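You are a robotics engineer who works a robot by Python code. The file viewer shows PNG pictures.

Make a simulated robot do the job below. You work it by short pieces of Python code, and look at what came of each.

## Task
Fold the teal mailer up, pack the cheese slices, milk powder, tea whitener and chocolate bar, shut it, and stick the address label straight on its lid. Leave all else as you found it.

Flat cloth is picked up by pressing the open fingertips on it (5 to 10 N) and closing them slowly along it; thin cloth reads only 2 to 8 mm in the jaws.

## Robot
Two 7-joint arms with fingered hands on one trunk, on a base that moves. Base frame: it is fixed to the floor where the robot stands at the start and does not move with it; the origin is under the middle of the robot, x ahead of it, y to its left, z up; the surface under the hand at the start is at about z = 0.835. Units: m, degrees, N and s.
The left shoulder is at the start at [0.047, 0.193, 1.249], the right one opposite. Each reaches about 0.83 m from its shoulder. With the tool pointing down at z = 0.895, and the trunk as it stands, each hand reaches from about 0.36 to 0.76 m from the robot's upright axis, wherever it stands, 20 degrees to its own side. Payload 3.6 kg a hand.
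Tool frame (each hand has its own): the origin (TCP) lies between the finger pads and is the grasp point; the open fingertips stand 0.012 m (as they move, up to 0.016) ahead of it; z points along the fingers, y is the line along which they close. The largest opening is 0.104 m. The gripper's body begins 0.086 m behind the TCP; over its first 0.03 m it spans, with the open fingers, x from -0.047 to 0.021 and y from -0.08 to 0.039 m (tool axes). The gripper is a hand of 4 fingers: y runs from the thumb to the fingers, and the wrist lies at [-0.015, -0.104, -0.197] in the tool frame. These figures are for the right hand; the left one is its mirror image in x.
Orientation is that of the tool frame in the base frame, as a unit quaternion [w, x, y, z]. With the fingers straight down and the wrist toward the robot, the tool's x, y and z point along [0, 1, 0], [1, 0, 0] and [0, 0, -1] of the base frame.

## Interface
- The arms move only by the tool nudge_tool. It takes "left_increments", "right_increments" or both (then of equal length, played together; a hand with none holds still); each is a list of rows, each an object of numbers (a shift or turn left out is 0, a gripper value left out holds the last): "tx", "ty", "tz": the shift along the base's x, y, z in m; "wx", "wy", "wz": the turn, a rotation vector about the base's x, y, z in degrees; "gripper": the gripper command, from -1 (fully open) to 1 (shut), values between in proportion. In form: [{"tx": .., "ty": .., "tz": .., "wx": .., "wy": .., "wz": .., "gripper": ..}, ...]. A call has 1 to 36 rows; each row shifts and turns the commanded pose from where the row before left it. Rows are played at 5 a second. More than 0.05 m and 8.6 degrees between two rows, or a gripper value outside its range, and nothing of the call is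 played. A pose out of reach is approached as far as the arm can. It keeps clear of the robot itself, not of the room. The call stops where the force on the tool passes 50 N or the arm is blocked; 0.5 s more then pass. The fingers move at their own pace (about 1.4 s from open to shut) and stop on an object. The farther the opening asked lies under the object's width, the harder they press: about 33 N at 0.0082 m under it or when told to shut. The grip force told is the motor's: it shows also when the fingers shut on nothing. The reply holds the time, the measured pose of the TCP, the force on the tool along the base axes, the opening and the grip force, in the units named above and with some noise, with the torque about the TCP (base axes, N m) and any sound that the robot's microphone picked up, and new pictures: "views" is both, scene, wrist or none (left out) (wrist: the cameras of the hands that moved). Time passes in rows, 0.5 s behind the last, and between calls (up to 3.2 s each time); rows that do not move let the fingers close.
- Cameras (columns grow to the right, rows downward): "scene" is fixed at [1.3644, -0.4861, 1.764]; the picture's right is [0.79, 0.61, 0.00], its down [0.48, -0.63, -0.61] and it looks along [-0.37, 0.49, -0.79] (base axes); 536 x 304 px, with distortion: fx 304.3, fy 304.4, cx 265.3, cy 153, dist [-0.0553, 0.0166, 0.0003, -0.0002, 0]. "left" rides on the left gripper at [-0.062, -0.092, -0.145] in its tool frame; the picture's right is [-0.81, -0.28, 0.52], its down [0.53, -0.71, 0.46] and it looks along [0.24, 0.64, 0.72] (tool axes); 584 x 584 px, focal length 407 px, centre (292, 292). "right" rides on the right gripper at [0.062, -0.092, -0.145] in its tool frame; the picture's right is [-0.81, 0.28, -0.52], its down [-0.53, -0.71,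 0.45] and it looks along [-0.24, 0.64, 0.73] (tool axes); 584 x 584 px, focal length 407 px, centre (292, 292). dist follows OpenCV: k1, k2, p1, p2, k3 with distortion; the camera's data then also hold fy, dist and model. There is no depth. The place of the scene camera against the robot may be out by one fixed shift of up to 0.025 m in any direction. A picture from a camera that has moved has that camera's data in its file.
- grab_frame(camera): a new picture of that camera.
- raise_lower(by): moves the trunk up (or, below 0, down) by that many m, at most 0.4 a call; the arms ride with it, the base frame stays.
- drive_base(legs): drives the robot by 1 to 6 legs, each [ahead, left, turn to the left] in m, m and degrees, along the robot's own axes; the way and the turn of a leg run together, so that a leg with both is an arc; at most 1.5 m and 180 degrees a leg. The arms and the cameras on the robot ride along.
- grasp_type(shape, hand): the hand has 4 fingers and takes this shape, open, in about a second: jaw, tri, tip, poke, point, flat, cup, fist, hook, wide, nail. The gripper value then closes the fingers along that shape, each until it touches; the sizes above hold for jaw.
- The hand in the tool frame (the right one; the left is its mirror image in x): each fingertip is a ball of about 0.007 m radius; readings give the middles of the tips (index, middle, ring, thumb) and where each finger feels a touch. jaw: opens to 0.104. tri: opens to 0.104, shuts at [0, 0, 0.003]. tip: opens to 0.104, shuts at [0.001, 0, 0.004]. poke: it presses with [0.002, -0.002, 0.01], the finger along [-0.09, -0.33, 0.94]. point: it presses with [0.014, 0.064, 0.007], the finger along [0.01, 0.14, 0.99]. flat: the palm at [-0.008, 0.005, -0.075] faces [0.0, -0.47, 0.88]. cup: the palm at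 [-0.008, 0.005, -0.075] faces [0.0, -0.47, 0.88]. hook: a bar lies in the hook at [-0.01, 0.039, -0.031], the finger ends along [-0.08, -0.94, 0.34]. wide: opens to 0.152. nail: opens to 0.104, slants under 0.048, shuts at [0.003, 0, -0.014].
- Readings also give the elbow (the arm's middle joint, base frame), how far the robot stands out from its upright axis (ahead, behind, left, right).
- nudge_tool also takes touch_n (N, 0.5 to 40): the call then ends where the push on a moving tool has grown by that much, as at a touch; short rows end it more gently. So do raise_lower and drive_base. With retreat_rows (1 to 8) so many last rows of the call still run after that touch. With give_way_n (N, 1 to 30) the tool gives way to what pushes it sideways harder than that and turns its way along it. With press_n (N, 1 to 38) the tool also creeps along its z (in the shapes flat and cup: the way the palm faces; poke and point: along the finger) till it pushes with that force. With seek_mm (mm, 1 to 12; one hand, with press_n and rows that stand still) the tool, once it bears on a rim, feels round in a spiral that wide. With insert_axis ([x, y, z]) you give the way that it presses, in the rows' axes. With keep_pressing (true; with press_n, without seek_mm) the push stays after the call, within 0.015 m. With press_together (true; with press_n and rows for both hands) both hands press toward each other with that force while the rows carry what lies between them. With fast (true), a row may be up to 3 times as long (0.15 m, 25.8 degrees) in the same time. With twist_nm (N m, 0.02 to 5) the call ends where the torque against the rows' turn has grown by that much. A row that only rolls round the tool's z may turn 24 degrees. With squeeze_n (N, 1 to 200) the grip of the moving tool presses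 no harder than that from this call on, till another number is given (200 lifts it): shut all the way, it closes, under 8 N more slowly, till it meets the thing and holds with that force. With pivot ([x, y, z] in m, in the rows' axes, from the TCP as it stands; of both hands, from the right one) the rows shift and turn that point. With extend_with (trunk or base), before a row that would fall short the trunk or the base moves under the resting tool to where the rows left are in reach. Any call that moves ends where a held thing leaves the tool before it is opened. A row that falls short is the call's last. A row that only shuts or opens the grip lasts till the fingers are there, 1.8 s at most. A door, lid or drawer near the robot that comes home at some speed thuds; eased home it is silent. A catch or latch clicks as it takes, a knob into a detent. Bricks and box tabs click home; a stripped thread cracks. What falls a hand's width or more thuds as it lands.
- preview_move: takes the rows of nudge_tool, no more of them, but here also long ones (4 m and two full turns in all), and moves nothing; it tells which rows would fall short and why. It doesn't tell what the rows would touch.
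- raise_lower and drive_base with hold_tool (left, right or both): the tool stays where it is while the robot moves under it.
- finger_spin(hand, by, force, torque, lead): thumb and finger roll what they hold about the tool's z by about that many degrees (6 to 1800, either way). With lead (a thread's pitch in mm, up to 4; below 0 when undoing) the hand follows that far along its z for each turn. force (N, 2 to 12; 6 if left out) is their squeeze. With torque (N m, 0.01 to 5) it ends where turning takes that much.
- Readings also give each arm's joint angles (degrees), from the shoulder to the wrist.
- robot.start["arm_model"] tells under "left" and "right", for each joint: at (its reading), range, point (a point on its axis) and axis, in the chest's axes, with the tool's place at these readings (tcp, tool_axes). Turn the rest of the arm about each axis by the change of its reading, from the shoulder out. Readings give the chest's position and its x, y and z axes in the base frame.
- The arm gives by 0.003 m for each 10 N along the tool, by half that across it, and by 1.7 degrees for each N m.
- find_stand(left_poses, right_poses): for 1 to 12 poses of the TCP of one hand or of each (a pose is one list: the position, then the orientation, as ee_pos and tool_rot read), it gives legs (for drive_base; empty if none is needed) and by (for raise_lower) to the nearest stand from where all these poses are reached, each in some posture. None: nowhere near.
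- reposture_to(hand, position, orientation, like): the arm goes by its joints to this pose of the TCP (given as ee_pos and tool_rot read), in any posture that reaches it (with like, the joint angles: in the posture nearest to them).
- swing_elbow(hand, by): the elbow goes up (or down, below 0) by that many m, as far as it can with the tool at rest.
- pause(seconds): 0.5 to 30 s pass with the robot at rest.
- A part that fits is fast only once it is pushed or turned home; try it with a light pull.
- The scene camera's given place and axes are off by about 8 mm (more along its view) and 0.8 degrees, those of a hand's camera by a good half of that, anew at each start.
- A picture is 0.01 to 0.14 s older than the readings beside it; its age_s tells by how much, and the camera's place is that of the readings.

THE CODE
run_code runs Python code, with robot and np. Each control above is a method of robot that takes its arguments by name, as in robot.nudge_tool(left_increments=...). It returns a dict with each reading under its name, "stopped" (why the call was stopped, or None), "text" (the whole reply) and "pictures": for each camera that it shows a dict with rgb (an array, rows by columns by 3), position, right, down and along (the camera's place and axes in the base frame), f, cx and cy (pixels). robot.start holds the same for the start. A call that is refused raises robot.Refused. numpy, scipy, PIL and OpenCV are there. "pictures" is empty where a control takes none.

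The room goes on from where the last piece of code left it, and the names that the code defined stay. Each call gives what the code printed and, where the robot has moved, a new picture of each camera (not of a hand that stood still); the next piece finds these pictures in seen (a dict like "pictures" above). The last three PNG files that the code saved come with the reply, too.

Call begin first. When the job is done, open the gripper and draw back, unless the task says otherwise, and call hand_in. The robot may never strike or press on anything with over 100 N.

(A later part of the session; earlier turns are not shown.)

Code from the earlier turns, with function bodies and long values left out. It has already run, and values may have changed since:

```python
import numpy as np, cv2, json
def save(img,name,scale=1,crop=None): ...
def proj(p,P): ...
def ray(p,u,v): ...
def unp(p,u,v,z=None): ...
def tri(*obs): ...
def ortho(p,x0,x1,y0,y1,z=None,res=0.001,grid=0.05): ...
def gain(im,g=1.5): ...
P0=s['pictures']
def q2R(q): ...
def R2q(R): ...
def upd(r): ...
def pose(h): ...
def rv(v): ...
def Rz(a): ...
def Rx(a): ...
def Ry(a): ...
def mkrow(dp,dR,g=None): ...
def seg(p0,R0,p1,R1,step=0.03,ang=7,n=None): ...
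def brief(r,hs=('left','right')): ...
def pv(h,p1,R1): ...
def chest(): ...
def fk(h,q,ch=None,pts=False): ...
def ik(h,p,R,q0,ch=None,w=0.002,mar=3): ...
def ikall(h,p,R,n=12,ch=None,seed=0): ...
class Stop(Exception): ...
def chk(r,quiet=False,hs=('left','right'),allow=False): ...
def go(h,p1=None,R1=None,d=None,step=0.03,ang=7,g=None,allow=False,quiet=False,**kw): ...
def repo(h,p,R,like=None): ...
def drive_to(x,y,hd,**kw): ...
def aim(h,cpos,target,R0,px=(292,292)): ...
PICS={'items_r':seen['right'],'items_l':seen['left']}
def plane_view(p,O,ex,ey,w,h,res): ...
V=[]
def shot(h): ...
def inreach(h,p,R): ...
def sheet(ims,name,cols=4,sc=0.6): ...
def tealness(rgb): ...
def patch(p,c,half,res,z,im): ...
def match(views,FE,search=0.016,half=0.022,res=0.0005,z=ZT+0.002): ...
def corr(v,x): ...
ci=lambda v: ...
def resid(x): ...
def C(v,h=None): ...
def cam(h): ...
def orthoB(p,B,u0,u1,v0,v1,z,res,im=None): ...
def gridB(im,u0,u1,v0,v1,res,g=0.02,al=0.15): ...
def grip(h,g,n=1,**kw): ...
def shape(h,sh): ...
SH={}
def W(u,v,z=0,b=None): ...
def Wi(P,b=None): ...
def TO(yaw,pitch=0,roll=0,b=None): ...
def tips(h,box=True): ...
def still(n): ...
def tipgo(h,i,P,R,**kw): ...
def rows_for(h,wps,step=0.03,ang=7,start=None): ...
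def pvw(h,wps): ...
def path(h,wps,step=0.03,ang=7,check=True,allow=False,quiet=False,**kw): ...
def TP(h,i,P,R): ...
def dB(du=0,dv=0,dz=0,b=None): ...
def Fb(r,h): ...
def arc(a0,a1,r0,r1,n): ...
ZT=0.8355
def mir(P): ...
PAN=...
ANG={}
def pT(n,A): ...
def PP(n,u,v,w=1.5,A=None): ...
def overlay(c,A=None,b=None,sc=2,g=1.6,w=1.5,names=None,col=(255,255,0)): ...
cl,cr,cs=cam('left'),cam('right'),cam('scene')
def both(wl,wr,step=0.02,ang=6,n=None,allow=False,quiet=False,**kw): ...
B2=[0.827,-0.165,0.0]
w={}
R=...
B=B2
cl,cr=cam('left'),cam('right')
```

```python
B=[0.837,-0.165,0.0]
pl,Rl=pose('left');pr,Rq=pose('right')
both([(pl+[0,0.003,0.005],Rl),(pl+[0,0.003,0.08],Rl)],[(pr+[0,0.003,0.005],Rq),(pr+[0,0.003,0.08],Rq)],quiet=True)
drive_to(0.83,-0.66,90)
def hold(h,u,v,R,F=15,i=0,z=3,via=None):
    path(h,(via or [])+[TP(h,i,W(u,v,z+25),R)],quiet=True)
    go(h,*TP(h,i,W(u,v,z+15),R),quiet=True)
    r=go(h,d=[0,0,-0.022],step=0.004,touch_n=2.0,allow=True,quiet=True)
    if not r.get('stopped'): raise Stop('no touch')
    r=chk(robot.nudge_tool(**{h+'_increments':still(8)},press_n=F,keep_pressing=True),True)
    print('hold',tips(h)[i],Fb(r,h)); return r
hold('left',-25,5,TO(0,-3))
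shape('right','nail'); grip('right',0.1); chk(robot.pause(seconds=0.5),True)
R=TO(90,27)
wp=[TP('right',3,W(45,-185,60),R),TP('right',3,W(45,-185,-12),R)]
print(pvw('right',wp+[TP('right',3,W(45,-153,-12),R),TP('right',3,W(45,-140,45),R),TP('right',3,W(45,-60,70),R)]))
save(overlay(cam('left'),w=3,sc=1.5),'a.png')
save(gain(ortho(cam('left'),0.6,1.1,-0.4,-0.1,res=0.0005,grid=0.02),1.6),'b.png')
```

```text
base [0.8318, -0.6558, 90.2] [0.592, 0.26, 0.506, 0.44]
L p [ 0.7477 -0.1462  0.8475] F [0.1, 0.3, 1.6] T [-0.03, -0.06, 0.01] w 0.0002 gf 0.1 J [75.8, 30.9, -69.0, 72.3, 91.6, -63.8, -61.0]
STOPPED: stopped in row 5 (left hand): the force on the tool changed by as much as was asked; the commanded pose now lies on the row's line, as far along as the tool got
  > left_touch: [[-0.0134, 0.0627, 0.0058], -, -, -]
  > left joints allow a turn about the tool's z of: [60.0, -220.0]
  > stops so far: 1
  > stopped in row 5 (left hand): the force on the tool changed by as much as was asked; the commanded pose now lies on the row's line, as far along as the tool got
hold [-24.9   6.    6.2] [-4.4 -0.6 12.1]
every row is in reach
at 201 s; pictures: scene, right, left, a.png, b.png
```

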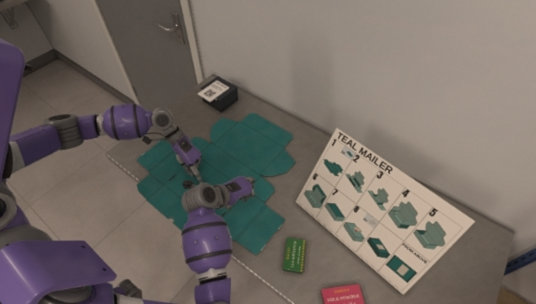

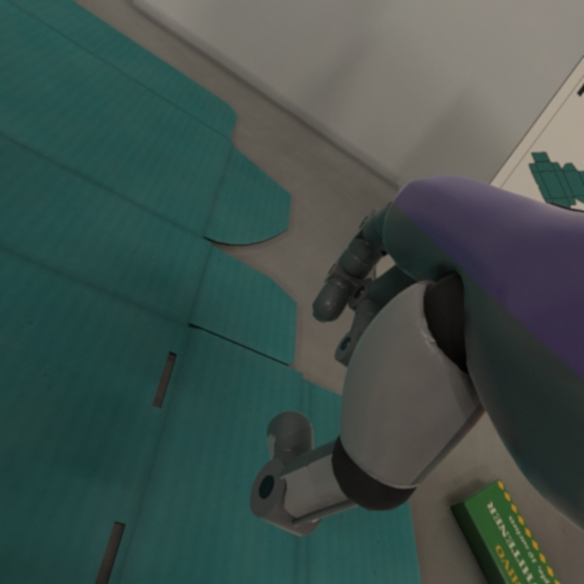

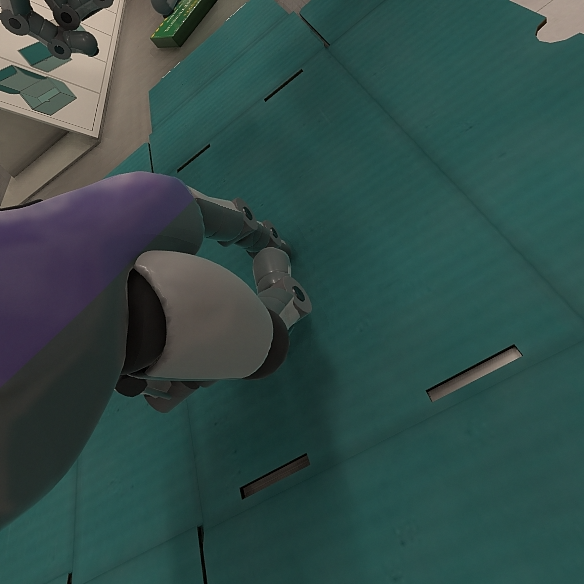

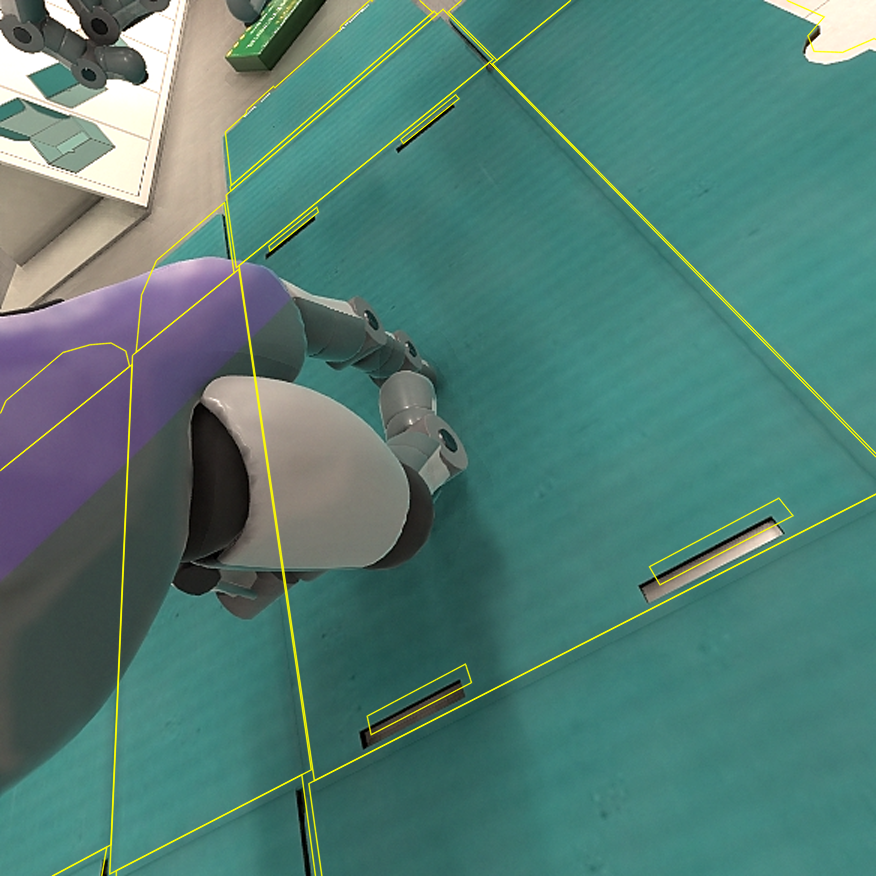

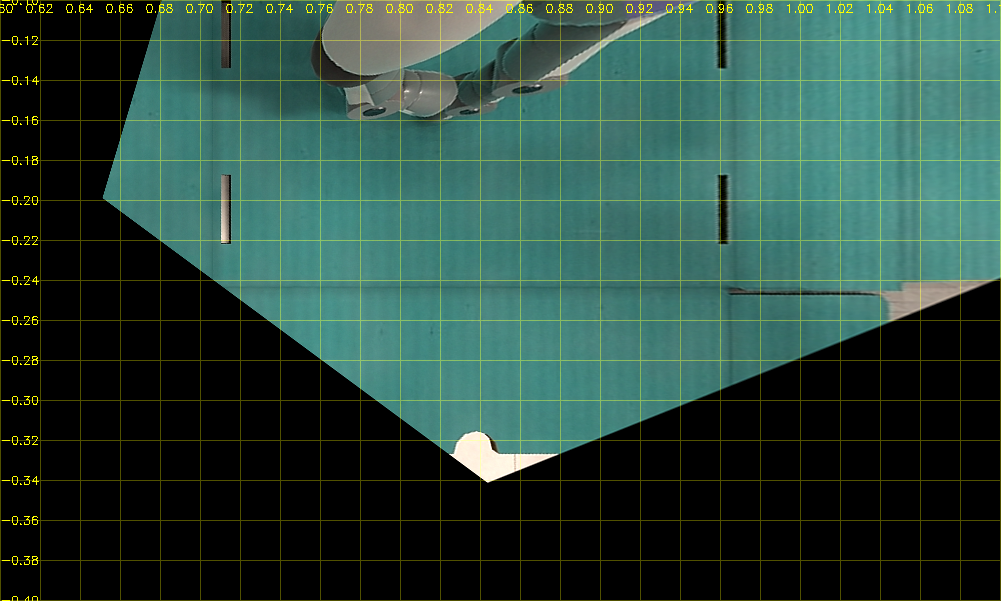

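```python
B=[0.8355,-0.163,0.0]
r=chk(robot.nudge_tool(left_increments=[dB(-1,0,0)]*2+still(5),press_n=15,keep_pressing=True,insert_axis=[0,0,-1]),True);print(tips('left')[0],Fb(r,'left'))
R=TO(90,27)
path('right',[TP('right',3,W(45,-185,60),R),TP('right',3,W(45,-185,5),R)],quiet=True)
go('right',*TP('right',3,W(45,-185,-12),R),quiet=True,step=0.006)
r=go('right',*TP('right',3,W(45,-155,-12),R),step=0.005,touch_n=3,views='wrist');print(tips('right'))
save(gain(r['pictures']['right']['rgb'],1.6),'a.png')
def wallpt(a,r,off=8.5):
    "front wall: tip centre (v,z) that holds the wall at angle a, r from the crease"
    a=np.radians(a); return (-81.5-r*np.cos(a)-off*np.sin(a), 1.5+r*np.sin(a)-off*np.cos(a))
def sweep(h,i,pts,R,step=0.008,**kw):
    r=path(h,[TP(h,i,W(*p),R) for p in pts],step=step,quiet=True,**kw)
    r2=chk(robot.pause(seconds=0.6),True)
    print(tips(h)[i],Fb(r2,h),r2.get(h+'_touch')); return r2
for a0,a1 in [(0,15),(15,30),(30,45),(45,60)]:
    r=sweep('right',3,[(45,*wallpt(a,72)) for a in np.linspace(a0,a1,4)[(a0>0):]],R)
    print('   left',Fb(r,'left'))
```

```text
[-22.3   4.7   6.6] [-2.6 -0.9 14.3]
R p [ 0.8813 -0.2815  0.8244] F [-0.3, -0.1, -0.7] T [0.02, -0.01, -0.01] w 0.0461 gf 0.0 J [25.8, 32.0, -66.6, 119.9, -44.1, -73.2, 79.3]
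  > left_still pressing with: 15
  > left_touch: [[-0.0171, 0.0679, 0.0052], -, -, -]
  > right joints allow a turn about the tool's z of: [70.0, -130.0]
  > stops so far: 1
[[  45.1  -98.1   14. ]
 [  54.7 -143.1   29.5]
 [  71.3 -149.9   35.2]
 [  44.4 -154.   -12. ]]
[  45.6 -151.    13.3] [ 0.3 -0.2 -3.6] [None, None, None, [0.0013, -0.027, -0.018]]
   left [-0.3 -1.3 14.7]
[  43.6 -148.8   28.4] [ 1.3 -0.6 -5.3] [None, None, None, [0.0009, -0.0261, -0.0182]]
   left [-0.1 -1.  15. ]
[  45.1 -138.5   46.5] [ 0.2 -1.4 -4.5] [None, None, None, [0.0014, -0.0261, -0.0159]]
   left [-0.4 -0.6 15.1]
[  46.7 -124.3   59. ] [-0.8 -1.8 -4.3] [None, None, None, [0.0012, -0.0253, -0.0142]]
   left [ 0.2 -0.2 15. ]
at 215 s; pictures: scene, right, left, a.png
```

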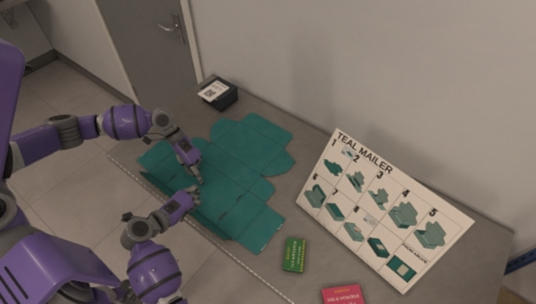

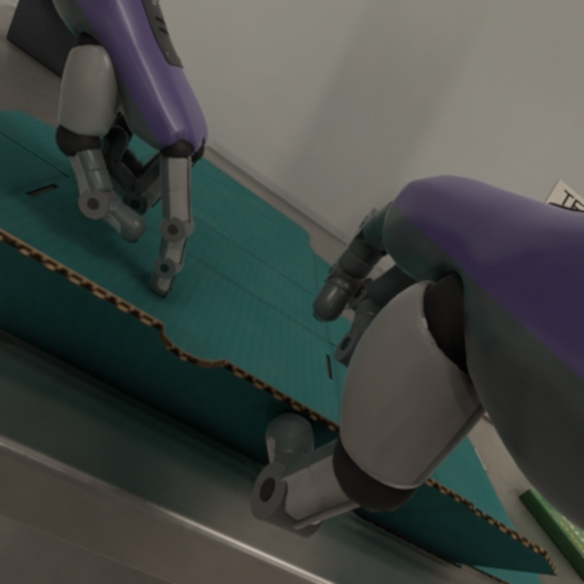

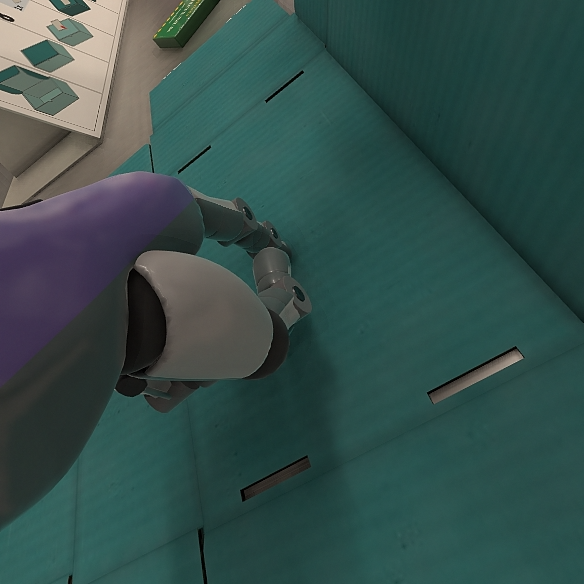

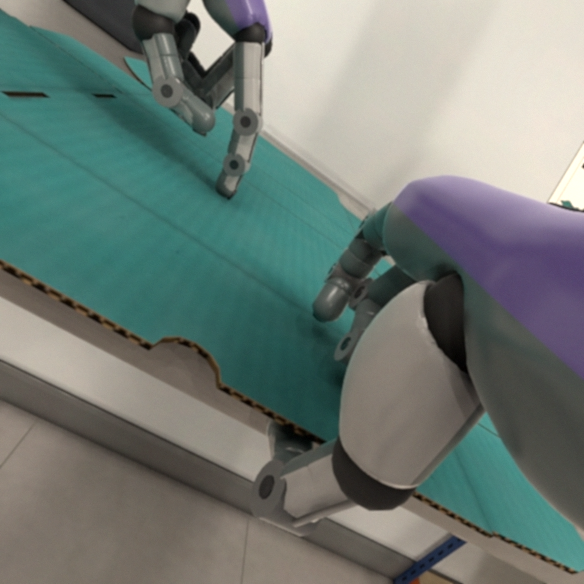

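```python
for a0,a1 in [(60,75),(75,90),(90,105)]:
    r=sweep('right',3,[(45,*wallpt(a,70)) for a in np.linspace(a0,a1,4)[1:]],R)
c1=cam('right')
for a0,a1 in [(105,90),(90,75),(75,60),(60,45)]:
    r=sweep('right',3,[(45,*wallpt(a,70)) for a in np.linspace(a0,a1,4)[1:]],R)
    if not r.get('right_touch'): break
c2=cam('right')
nm=['base','front','efR','efL','slotAL','slotAR','slotBR']
sheet([overlay(c1,{'front':105},names=nm,sc=1.5),overlay(c2,{'front':70},names=nm,sc=1.5)],'a.png',2,1)
```

```text
[  45.4 -109.7   67.8] [ 0.7 -3.  -2.6] [None, None, None, [-0.0008, -0.025, -0.0094]]
[ 44.8 -89.8  73.8] [ 1.1 -3.7 -1. ] [None, None, None, [-0.0018, -0.0256, -0.0067]]
[ 44.  -70.4  71.1] [-0.3 -3.6 -0.5] [None, None, None, [-0.0024, -0.0261, -0.0059]]
[ 47.2 -91.3  69. ] [ 0.  -1.2  1. ] [None, None, None, [-0.0028, -0.0273, -0.0065]]
[  43.5 -108.4   65.7] [ 0.  -0.2  0.2] [None, None, None, [0.0005, -0.0251, -0.0133]]
[  45.9 -123.8   57.3] [-0.  -0.3  0.2] None
at 225 s; pictures: scene, a.png
```

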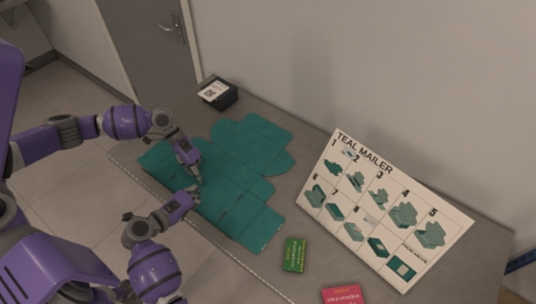

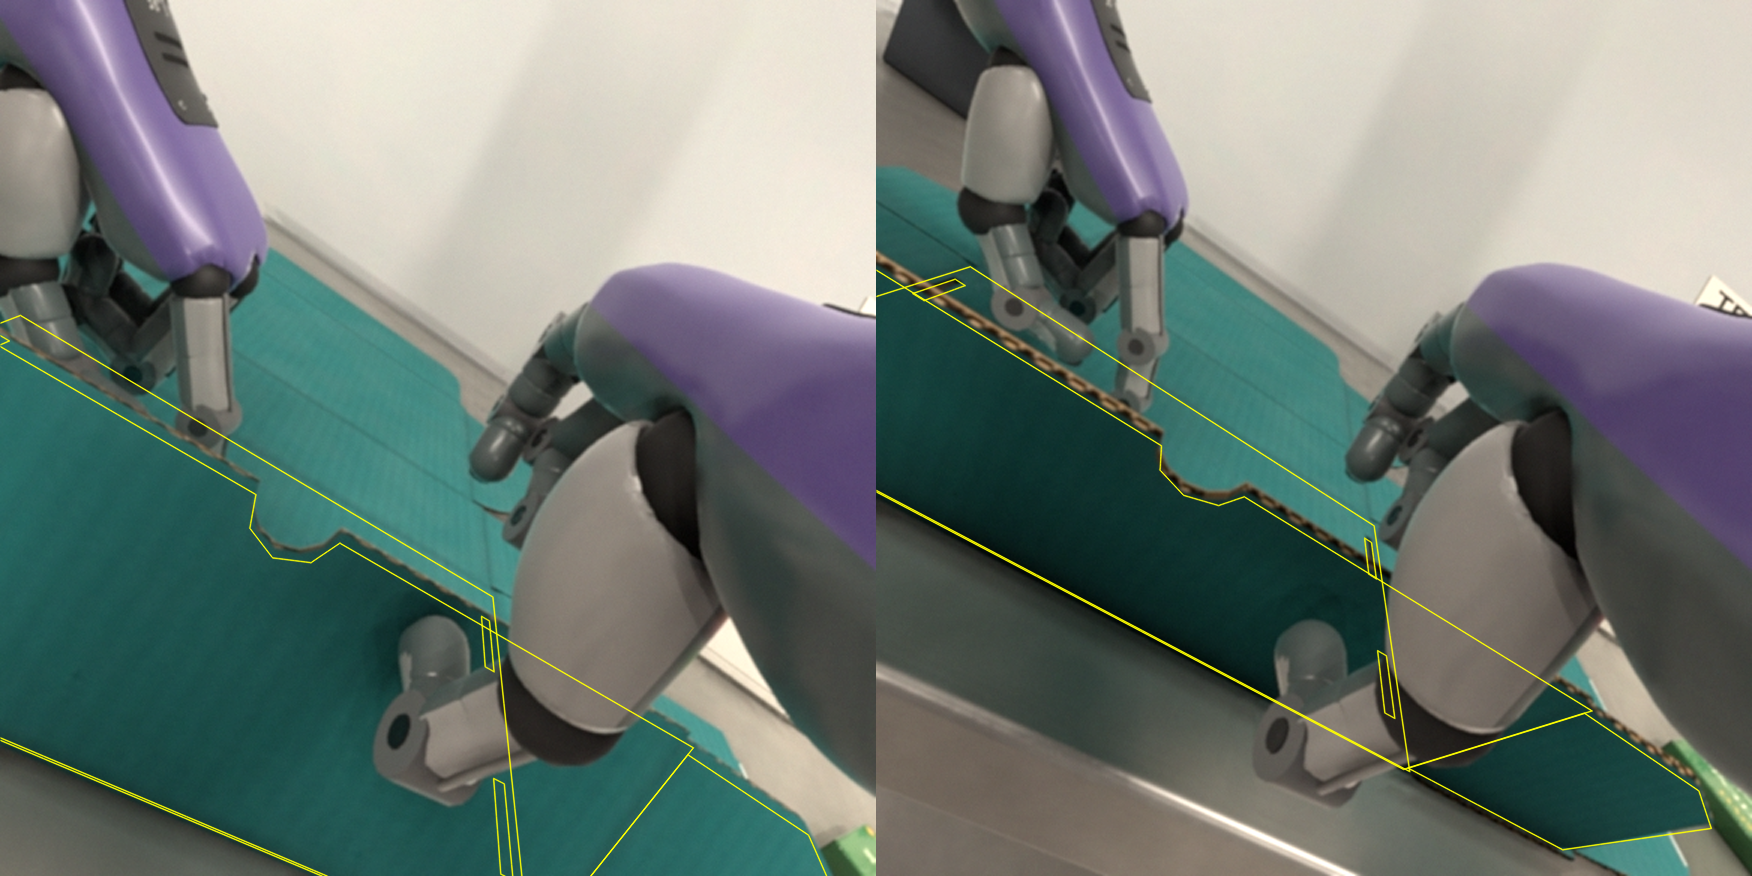

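```python
r=sweep('right',3,[(45,*wallpt(a,70)) for a in np.linspace(60,105,7)[1:]],R)
r=sweep('right',3,[(45,*wallpt(a,70,9.5)) for a in np.linspace(105,122,4)[1:]],R)
c1=cam('right')
r=sweep('right',3,[(45,*wallpt(a,70)) for a in np.linspace(122,75,7)[1:]],R)
path('right',[TP('right',3,W(45,-115,100),R),TP('right',3,W(150,-110,130),TO(110,10))],quiet=True)
p,Rq=aim('right',W(260,-120,170),W(0,-80,40),TO(150,10),(190,200))
print(Wi(p),pvw('right',[(p,Rq)]))
path('right',[(p,Rq)])
c2=cam('right')
sheet([overlay(c1,{'front':123},names=nm,sc=1.5),overlay(c2,{'front':90},names=nm,sc=1.5)],'a.png',2,1)
```

```text
[ 43.9 -72.5  72.6] [-0.5 -3.  -2.1] [None, None, None, [-0.0013, -0.0267, -0.0062]]
[ 46.5 -52.1  68.3] [-0.2 -4.   0.4] [None, None, None, [-0.0037, -0.0251, -0.0074]]
[  46.2 -106.3   65.4] [ 0.1  0.1 -0.1] None
[147.56184725 -35.21687237  54.41465025] every row is in reach
R p [ 0.9844 -0.1988  0.8909] F [0.4, -0.3, 0.9] T [0.03, -0.02, 0.04] w 0.0472 gf 0.1 J [56.5, 53.5, -51.8, 89.4, 114.7, -52.9, -63.4]
  > left_still pressing with: 15
  > left_touch: [[-0.0161, 0.0674, 0.0055], -, -, -]
  > right joints allow a turn about the tool's z of: [30.0, -130.0]
  > stops so far: 1
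at 237 s; pictures: scene, right, left, a.png
```

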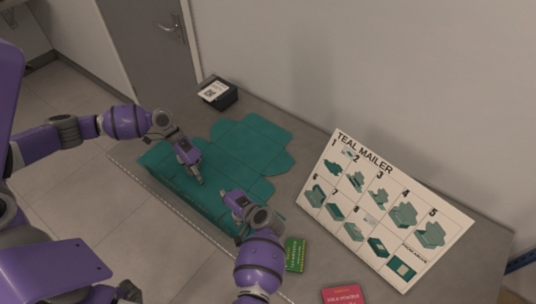

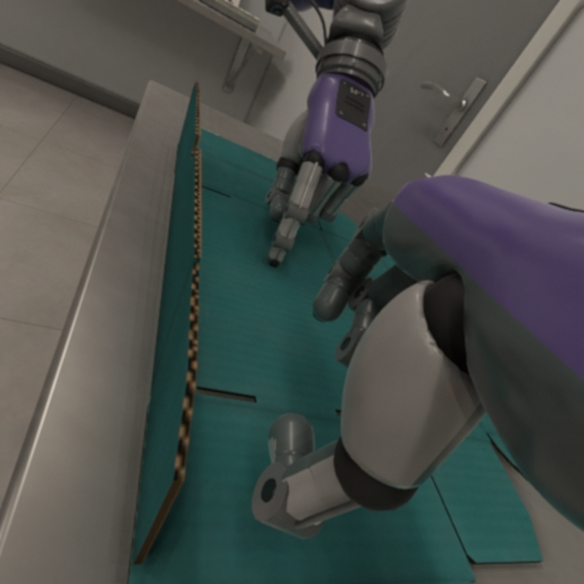

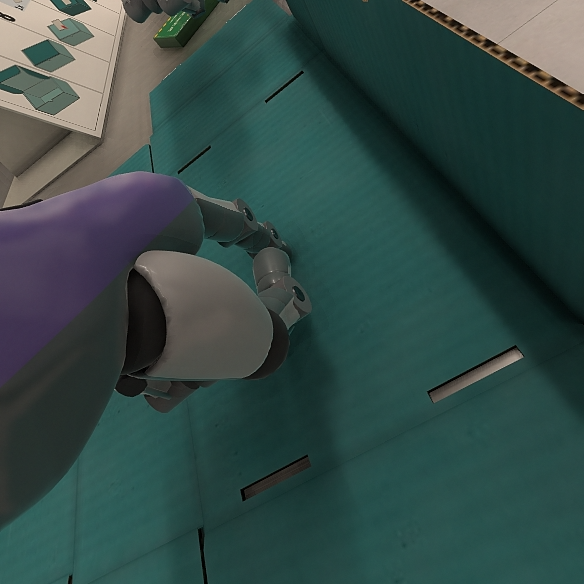

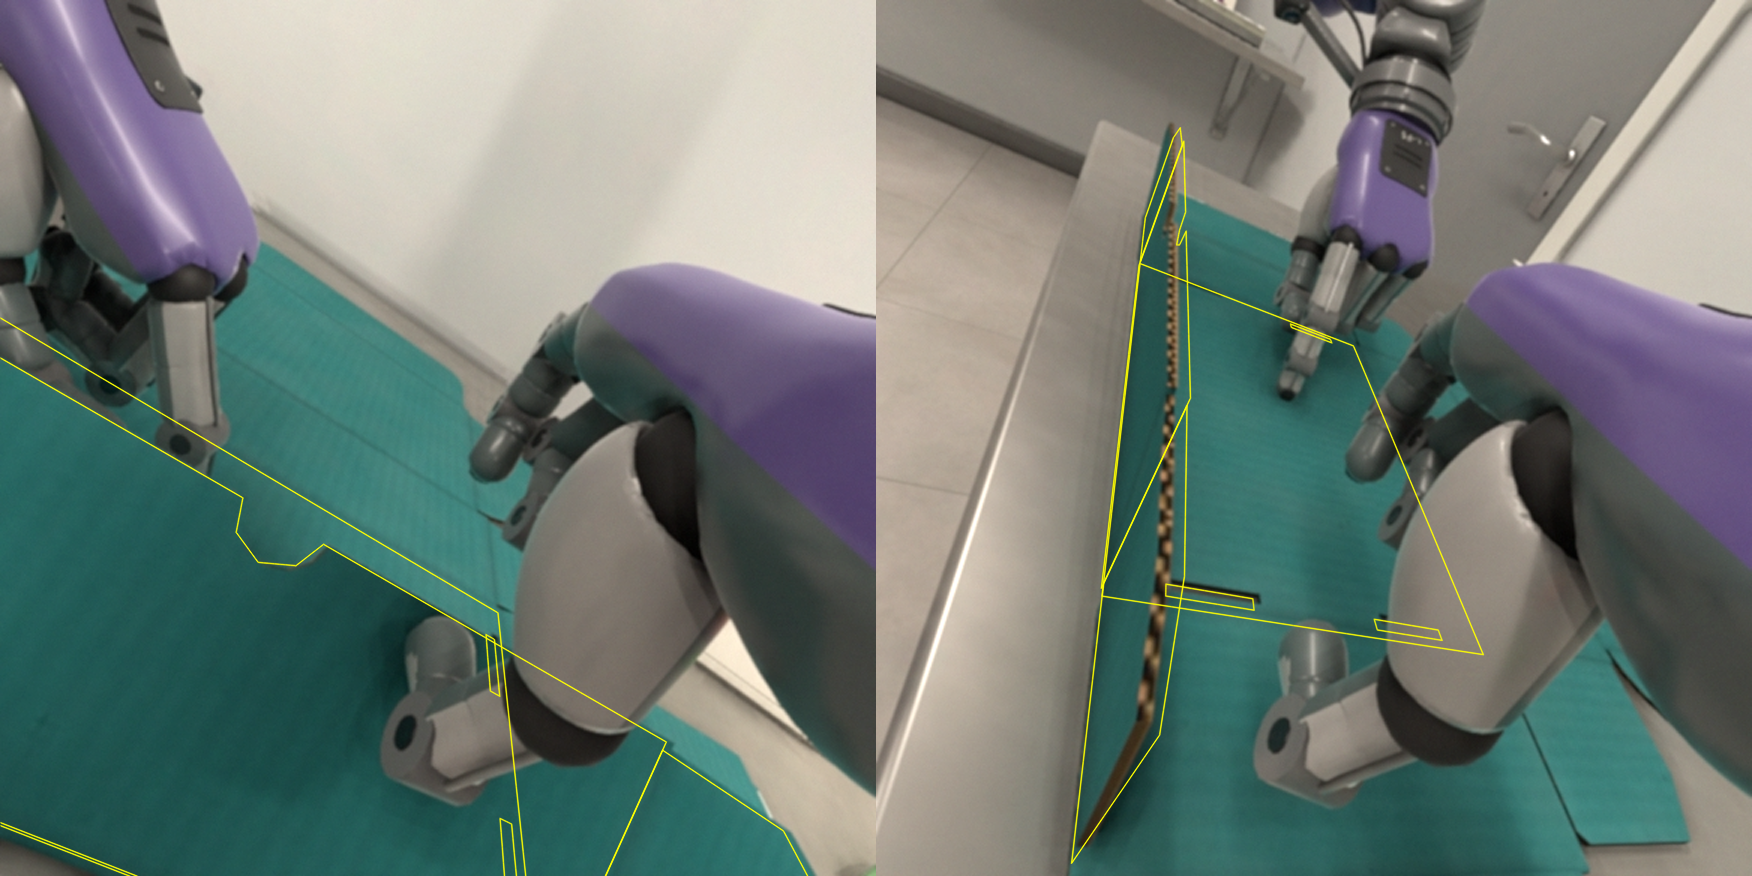

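```python
go('right',d=[0.02,0,0.10],quiet=True)
ANG={'front':86}
def chain(P,r,name,n=3):
    P=np.array(P,float); out=[]
    for k in range(len(P)-1):
        for t in np.linspace(0,1,n+1)[:-1]: out.append((P[k]+t*(P[k+1]-P[k]),r[k]+t*(r[k+1]-r[k]),name))
    out.append((P[-1],r[-1],name+'_tip')); return out
def hand_model(shape_,g=-1):
    S=[]
    for x in (-32,-13,6):
        for y,z in ((30,-82),(10,-95),(-10,-108),(-30,-120)): S.append((np.array([x,y,z],float),15,'palm'))
    S+=[(np.array([-15,-50,-135.]),30,'wrist'),(np.array([-15,-71,-153.]),33,'wrist'),(np.array([-15,-104,-197.]),45,'wrist'),(np.array([62,-96,-150.]),20,'cam'),(np.array([35,-85,-160.]),10,'cam')]
    fr=[9,8,7.5,7]
    curlM=[(-12,35,-81),(-11,33,-30),(-10,3,-30),(-9,-4,-47)];curlR=[(-33,31,-81),(-30,28,-37),(-27,1,-37),(-25,-7,-55)]
    w=(1-g)/2*104/2+7
    if shape_ in('jaw','tri','tip'):
        k=(59-w)/52
        f=lambda x0,x1,dz:[(x0,34,-81),((x0+x1)/2,54-14*k,-33+dz),(x1,w+1+12*k,-11+dz+3*k),(x1,w,4+dz)]
        I=f(9,6,0);M=f(-12,-11,0);Rg=f(-33,-28,-4)
        if shape_=='tip': I=f(9,1,0);M=curlM;Rg=curlR
        if shape_=='tri': Rg=curlR
        T=[(2,-30,-92),(1,-42+12*k,-49),(0,-w+4-17*k,-15),(0,-w,3)]
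    elif shape_=='nail':
        I=[(9,34,-81),(5,w+28,-38),(2,w+19,-16),(1,w,-14)];M=curlM;Rg=curlR;T=[(2,-30,-92),(1,-42,-49),(1,-w-22,-19),(1,-w,-15)]
    elif shape_=='point':
        I=[(9,34,-81),(12,58,-37),(14,62,-14),(14,62,0)];M=[(-12,35,-81),(-11,28,-33),(-10,0,-38),(-9,-7,-57)];Rg=[(-33,31,-81),(-30,24,-38),(-27,-2,-44),(-25,-10,-63)];T=[(4,-25,-92),(12,-17,-48),(16,11,-23),(18,31,-27)]
    elif shape_=='poke':
        I=[(9,34,-81),(7,18,-36),(4,-1,-14),(3,-9,0)];M=curlM;Rg=curlR;T=[(4,-28,-92),(12,-35,-50),(16,-8,-26),(16,9,-40)]
    elif shape_=='flat':
        I=[(9,34,-81),(11,68,-51),(12,85,-35),(12,96,-25)];M=[(-12,35,-81),(-11,73,-48),(-10,94,-30),(-10,106,-19)];Rg=[(-33,31,-81),(-32,68,-50),(-32,87,-34),(-32,99,-24)];T=[(8,-18,-95),(26,7,-70),(36,38,-53),(40,56,-46)]
    elif shape_=='hook':
        I=[(9,34,-81),(9,62,-43),(9,53,-20),(8.5,33,-17)];M=[(-12,35,-81),(-11,66,-40),(-11,57,-14),(-11,37,-10)];Rg=[(-33,31,-81),(-30,60,-42),(-28,50,-19),(-28,31,-15)];T=[(8,-18,-95),(30,7,-68),(44,33,-50),(50,49,-41)]
    elif shape_=='fist':
        I=[(9,34,-81),(8,28,-33),(7,0,-36),(6,-7,-55)];M=curlM;Rg=curlR;T=[(4,-28,-92),(12,-35,-50),(18,-8,-22),(18,12,-28)]
    S+=chain(I,fr,'index')+chain(M,fr,'middle')+chain(Rg,fr,'ring')+chain(T,[18,13,8.5,7],'thumb')
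    return S
def spheres(h,p,R,shape_,g=-1):
    S=hand_model(shape_,g); c=np.array([a[0] for a in S])/1000
    if h=='left': c=c*[-1,1,1]
    return c@R.T+p, np.array([a[1] for a in S])/1000,[a[2] for a in S]
def dpoly(X,poly):
    "distance of points X(n,3; local, plane z=0) to a planar polygon"
    poly=np.array(poly,np.float32); d2=np.array([max(0,-cv2.pointPolygonTest(poly.reshape(-1,1,2),(float(x[0]),float(x[1])),True)) for x in X])
    return np.hypot(d2,X[:,2])
def dbox(X,lo,hi): return np.linalg.norm(np.maximum(0,np.maximum(np.array(lo)-X,X-np.array(hi))),axis=1)
# board corners by triangulation
bt=tri((C(P0['scene'],'scene'),336.5,127.7),(C(PICS['board']),119,148)); print('board top-left',bt)
bb=unp(C(P0['scene'],'scene'),296,202); br=unp(C(P0['scene'],'scene'),403.5,294.5); print(bb,br)
cl0=C(V[4]); cl1=C(P0['left'],'left')
save(gain(cl0['rgb'],1.5),'a.png',5,(0,10,180,210)); save(gain(cl1['rgb'],1.5),'b.png',4,(250,90,480,340))
```

```text
board top-left (array([1.15175589, 0.1177392 , 1.12110349]), [array([1.1, 0.4]), array([-2.7,  1.6])])
[ 1.12320428 -0.01133767  0.8355    ] [ 1.5418347  -0.06772984  0.8355    ]
at 239 s; pictures: scene, right, left, a.png, b.png
```

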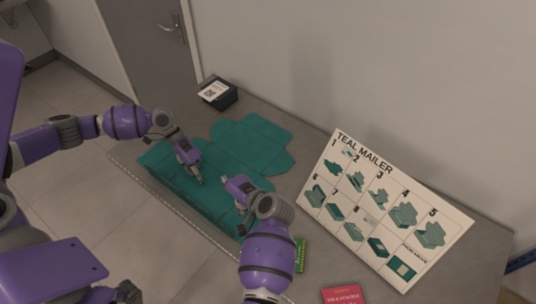

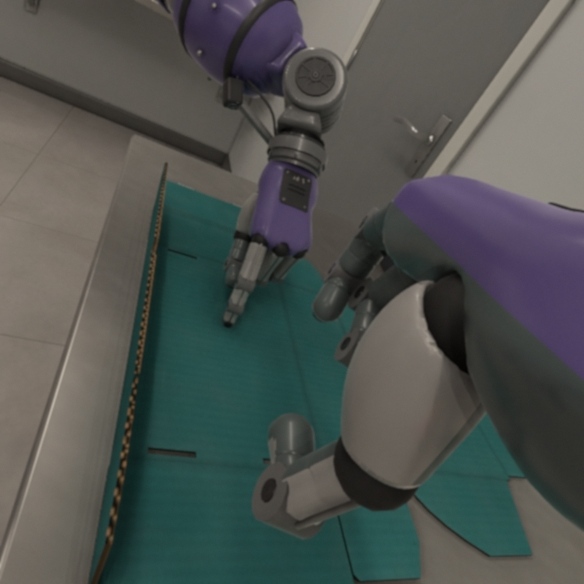

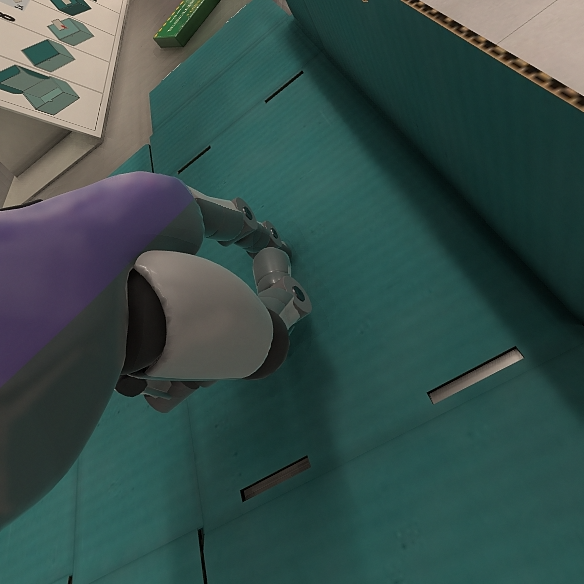

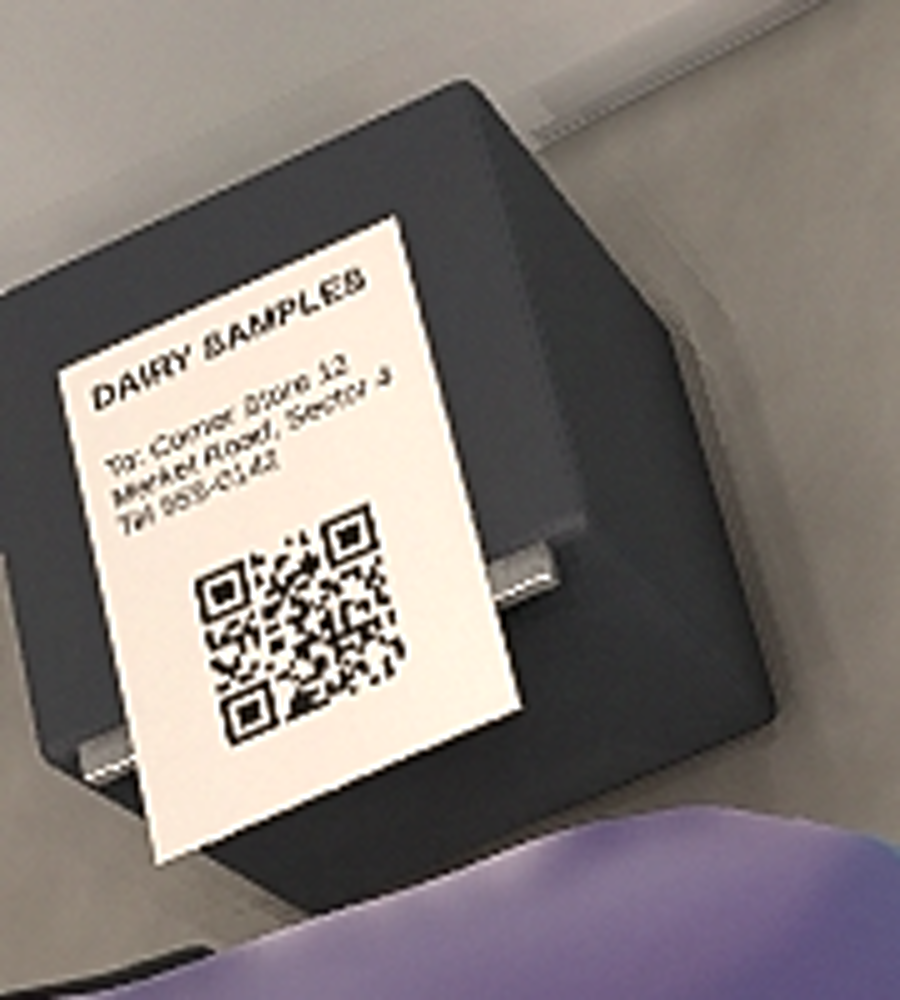

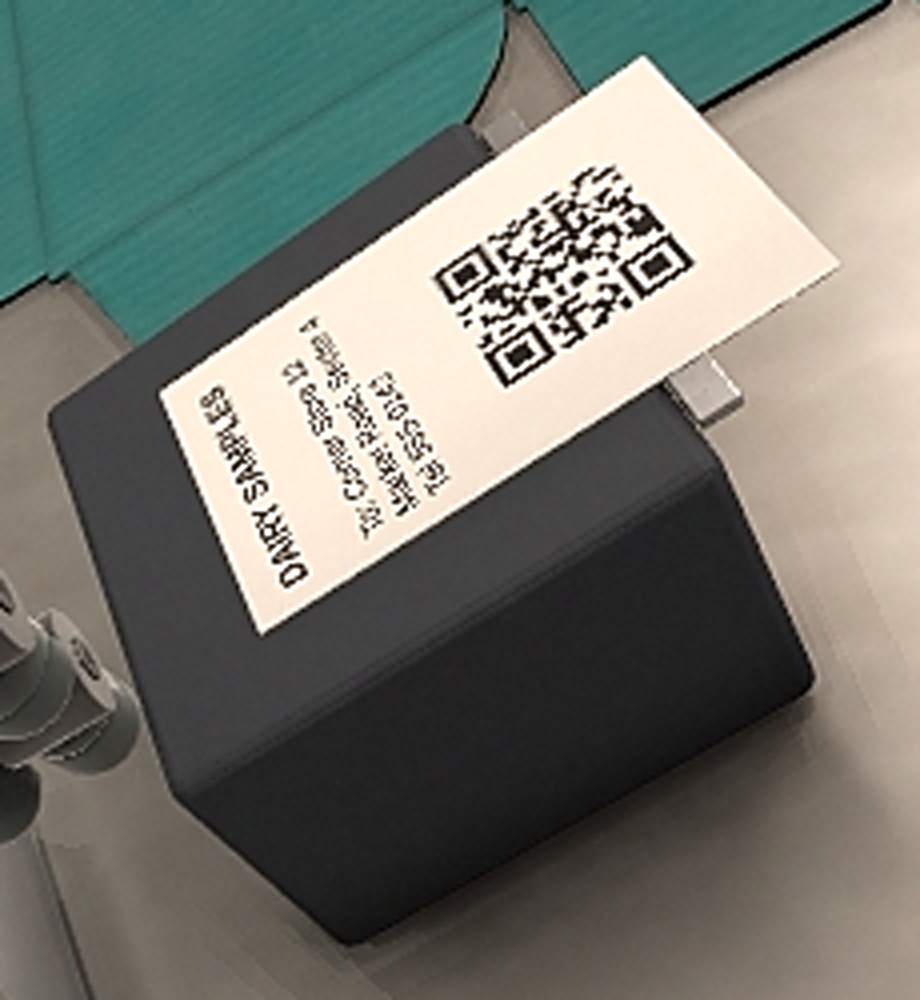

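```python
def px(x,y,crop,sc): return ((x+0.5)/sc-0.5+crop[0],(y+0.5)/sc-0.5+crop[1])
LAB=[]
for a,b_ in zip([(58,370),(396,214),(523,707),(158,865)],[(264,634),(160,392),(643,56),(840,264)]):
    X,e=tri((cl0,*px(*a,(0,10),5)),(cl1,*px(*b_,(250,90),4)));LAB.append(X);print(np.round(X,4),e)
print(unp(cl0,*px(775,715,(0,10),5)),unp(cl1,*px(815,690,(250,90),4)),unp(cl1,*px(345,945,(250,90),4)))
BRD=[np.array([1.123,-0.011,ZT]),np.array([1.542,-0.068,ZT]),np.array([1.151,0.118,1.121])]
OBST={'disp':([0.505,0.145,ZT],[0.625,0.27,0.912]),'label':([0.525,0.11,0.905],[0.61,0.24,0.915]),'tea':([1.17,-0.23,ZT],[1.29,-0.11,0.858]),'milk':([1.34,-0.26,ZT],[1.49,-0.12,0.86]),'cheese':([1.47,-0.27,ZT],[1.6,-0.16,0.86]),'table':([0.405,-0.295,0.78],[1.77,0.33,ZT]),'wall':([0,0.335,0],[2.5,0.5,2.5]),'stand':([1.12,-0.01,ZT],[1.57,0.18,0.85])}
def clear(h,p,R,shape_,g=-1,A=None,b=None,other=None,thr=15):
    A=ANG if A is None else A
    c,rad,nm_=spheres(h,p,R,shape_,g); X=Wi(c,b); out=[]
    for n in PAN:
        if n.startswith('slot'): continue
        Rp,t=pT(n,A); L=(X-t)@Rp-[0,0,1.5]; d=dpoly(L,PAN[n][3])-1.5-rad*1000
        for part in set(nm_):
            k=[i for i,a in enumerate(nm_) if a==part]; out.append((d[k].min(),n,part))
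    def add(n,d):
        for part in set(nm_):
            k=[i for i,a in enumerate(nm_) if a==part]; out.append((d[k].min(),n,part))
    for n,(lo,hi) in OBST.items(): add(n,(dbox(c,lo,hi)-rad)*1000)
    e1=BRD[1]-BRD[0];e2=BRD[2]-BRD[0];l1=np.linalg.norm(e1);e1=e1/l1;e2=e2-e1*(e2@e1);l2=np.linalg.norm(e2);e2=e2/l2
    add('board',(dbox((c-BRD[0])@np.array([e1,e2,np.cross(e1,e2)]).T,[0,0,-0.006],[l1+0.005,l2,0])-rad)*1000)
    if other is not None:
        c2,r2,_=spheres('left' if h=='right' else 'right',*other)
        add('other',(np.linalg.norm(c[:,None]-c2[None],axis=2)-r2[None]).min(1)*1000-rad*1000)
    out.sort(); return [(int(round(d)),n,pt) for d,n,pt in out if d<thr]
def fmt(o,n=7): return ' '.join(f'{a}:{b_}/{c_}' for a,b_,c_ in o[:n])
def MT(h,shape_,name,g=-1):
    for c_,r_,n_ in hand_model(shape_,g):
        if n_==name+'_tip': return c_/1000*([-1,1,1] if h=='left' else 1)
def at(h,shape_,name,P,R,g=-1): return (np.array(P)-R@MT(h,shape_,name,g),R)
def showhand(c,h,p,R,shape_,g=-1,sc=2,im=None):
    im=cv2.resize(gain(c['rgb'],1.6),None,fx=sc,fy=sc) if im is None else im
    cc,rad,_=spheres(h,p,R,shape_,g)
    for x,r_ in zip(cc,rad):
        uv=proj(c,x)
        if np.all(np.isfinite(uv)): cv2.circle(im,tuple(((uv+.5)*sc).astype(int).tolist()),int(r_*c['f']/((x-c['position'])@c['along'])*sc),(255,0,0),1)
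    return im
ims=[showhand(SH[k][0],'right',*SH[k][1],*k,sc=2)[:640,560:] for k in [('hook',-1),('flat',-1),('point',-1),('jaw',0.2),('nail',0.1),('poke',-1)]]
sheet(ims,'a.png',3,0.8)
save(showhand(cam('right'),'left',*pose('left'),'point',sc=2),'b.png')
```

```text
[0.5282 0.2346 0.9122] [array([-0.2, -0.8]), array([1. , 0.2])]
[0.6048 0.232  0.9121] [array([-0.2, -1. ]), array([1. , 0.2])]
[0.6007 0.1176 0.9112] [array([ 0. , -1.9]), array([2.2, 0.1])]
[0.5243 0.1205 0.9115] [array([ 0.2, -2.2]), array([3.4, 0. ])]
[0.62088061 0.15143276 0.8355    ] [0.50684448 0.15647302 0.8355    ] [0.5131394  0.26396769 0.8355    ]
at 239 s; pictures: a.png, b.png
```

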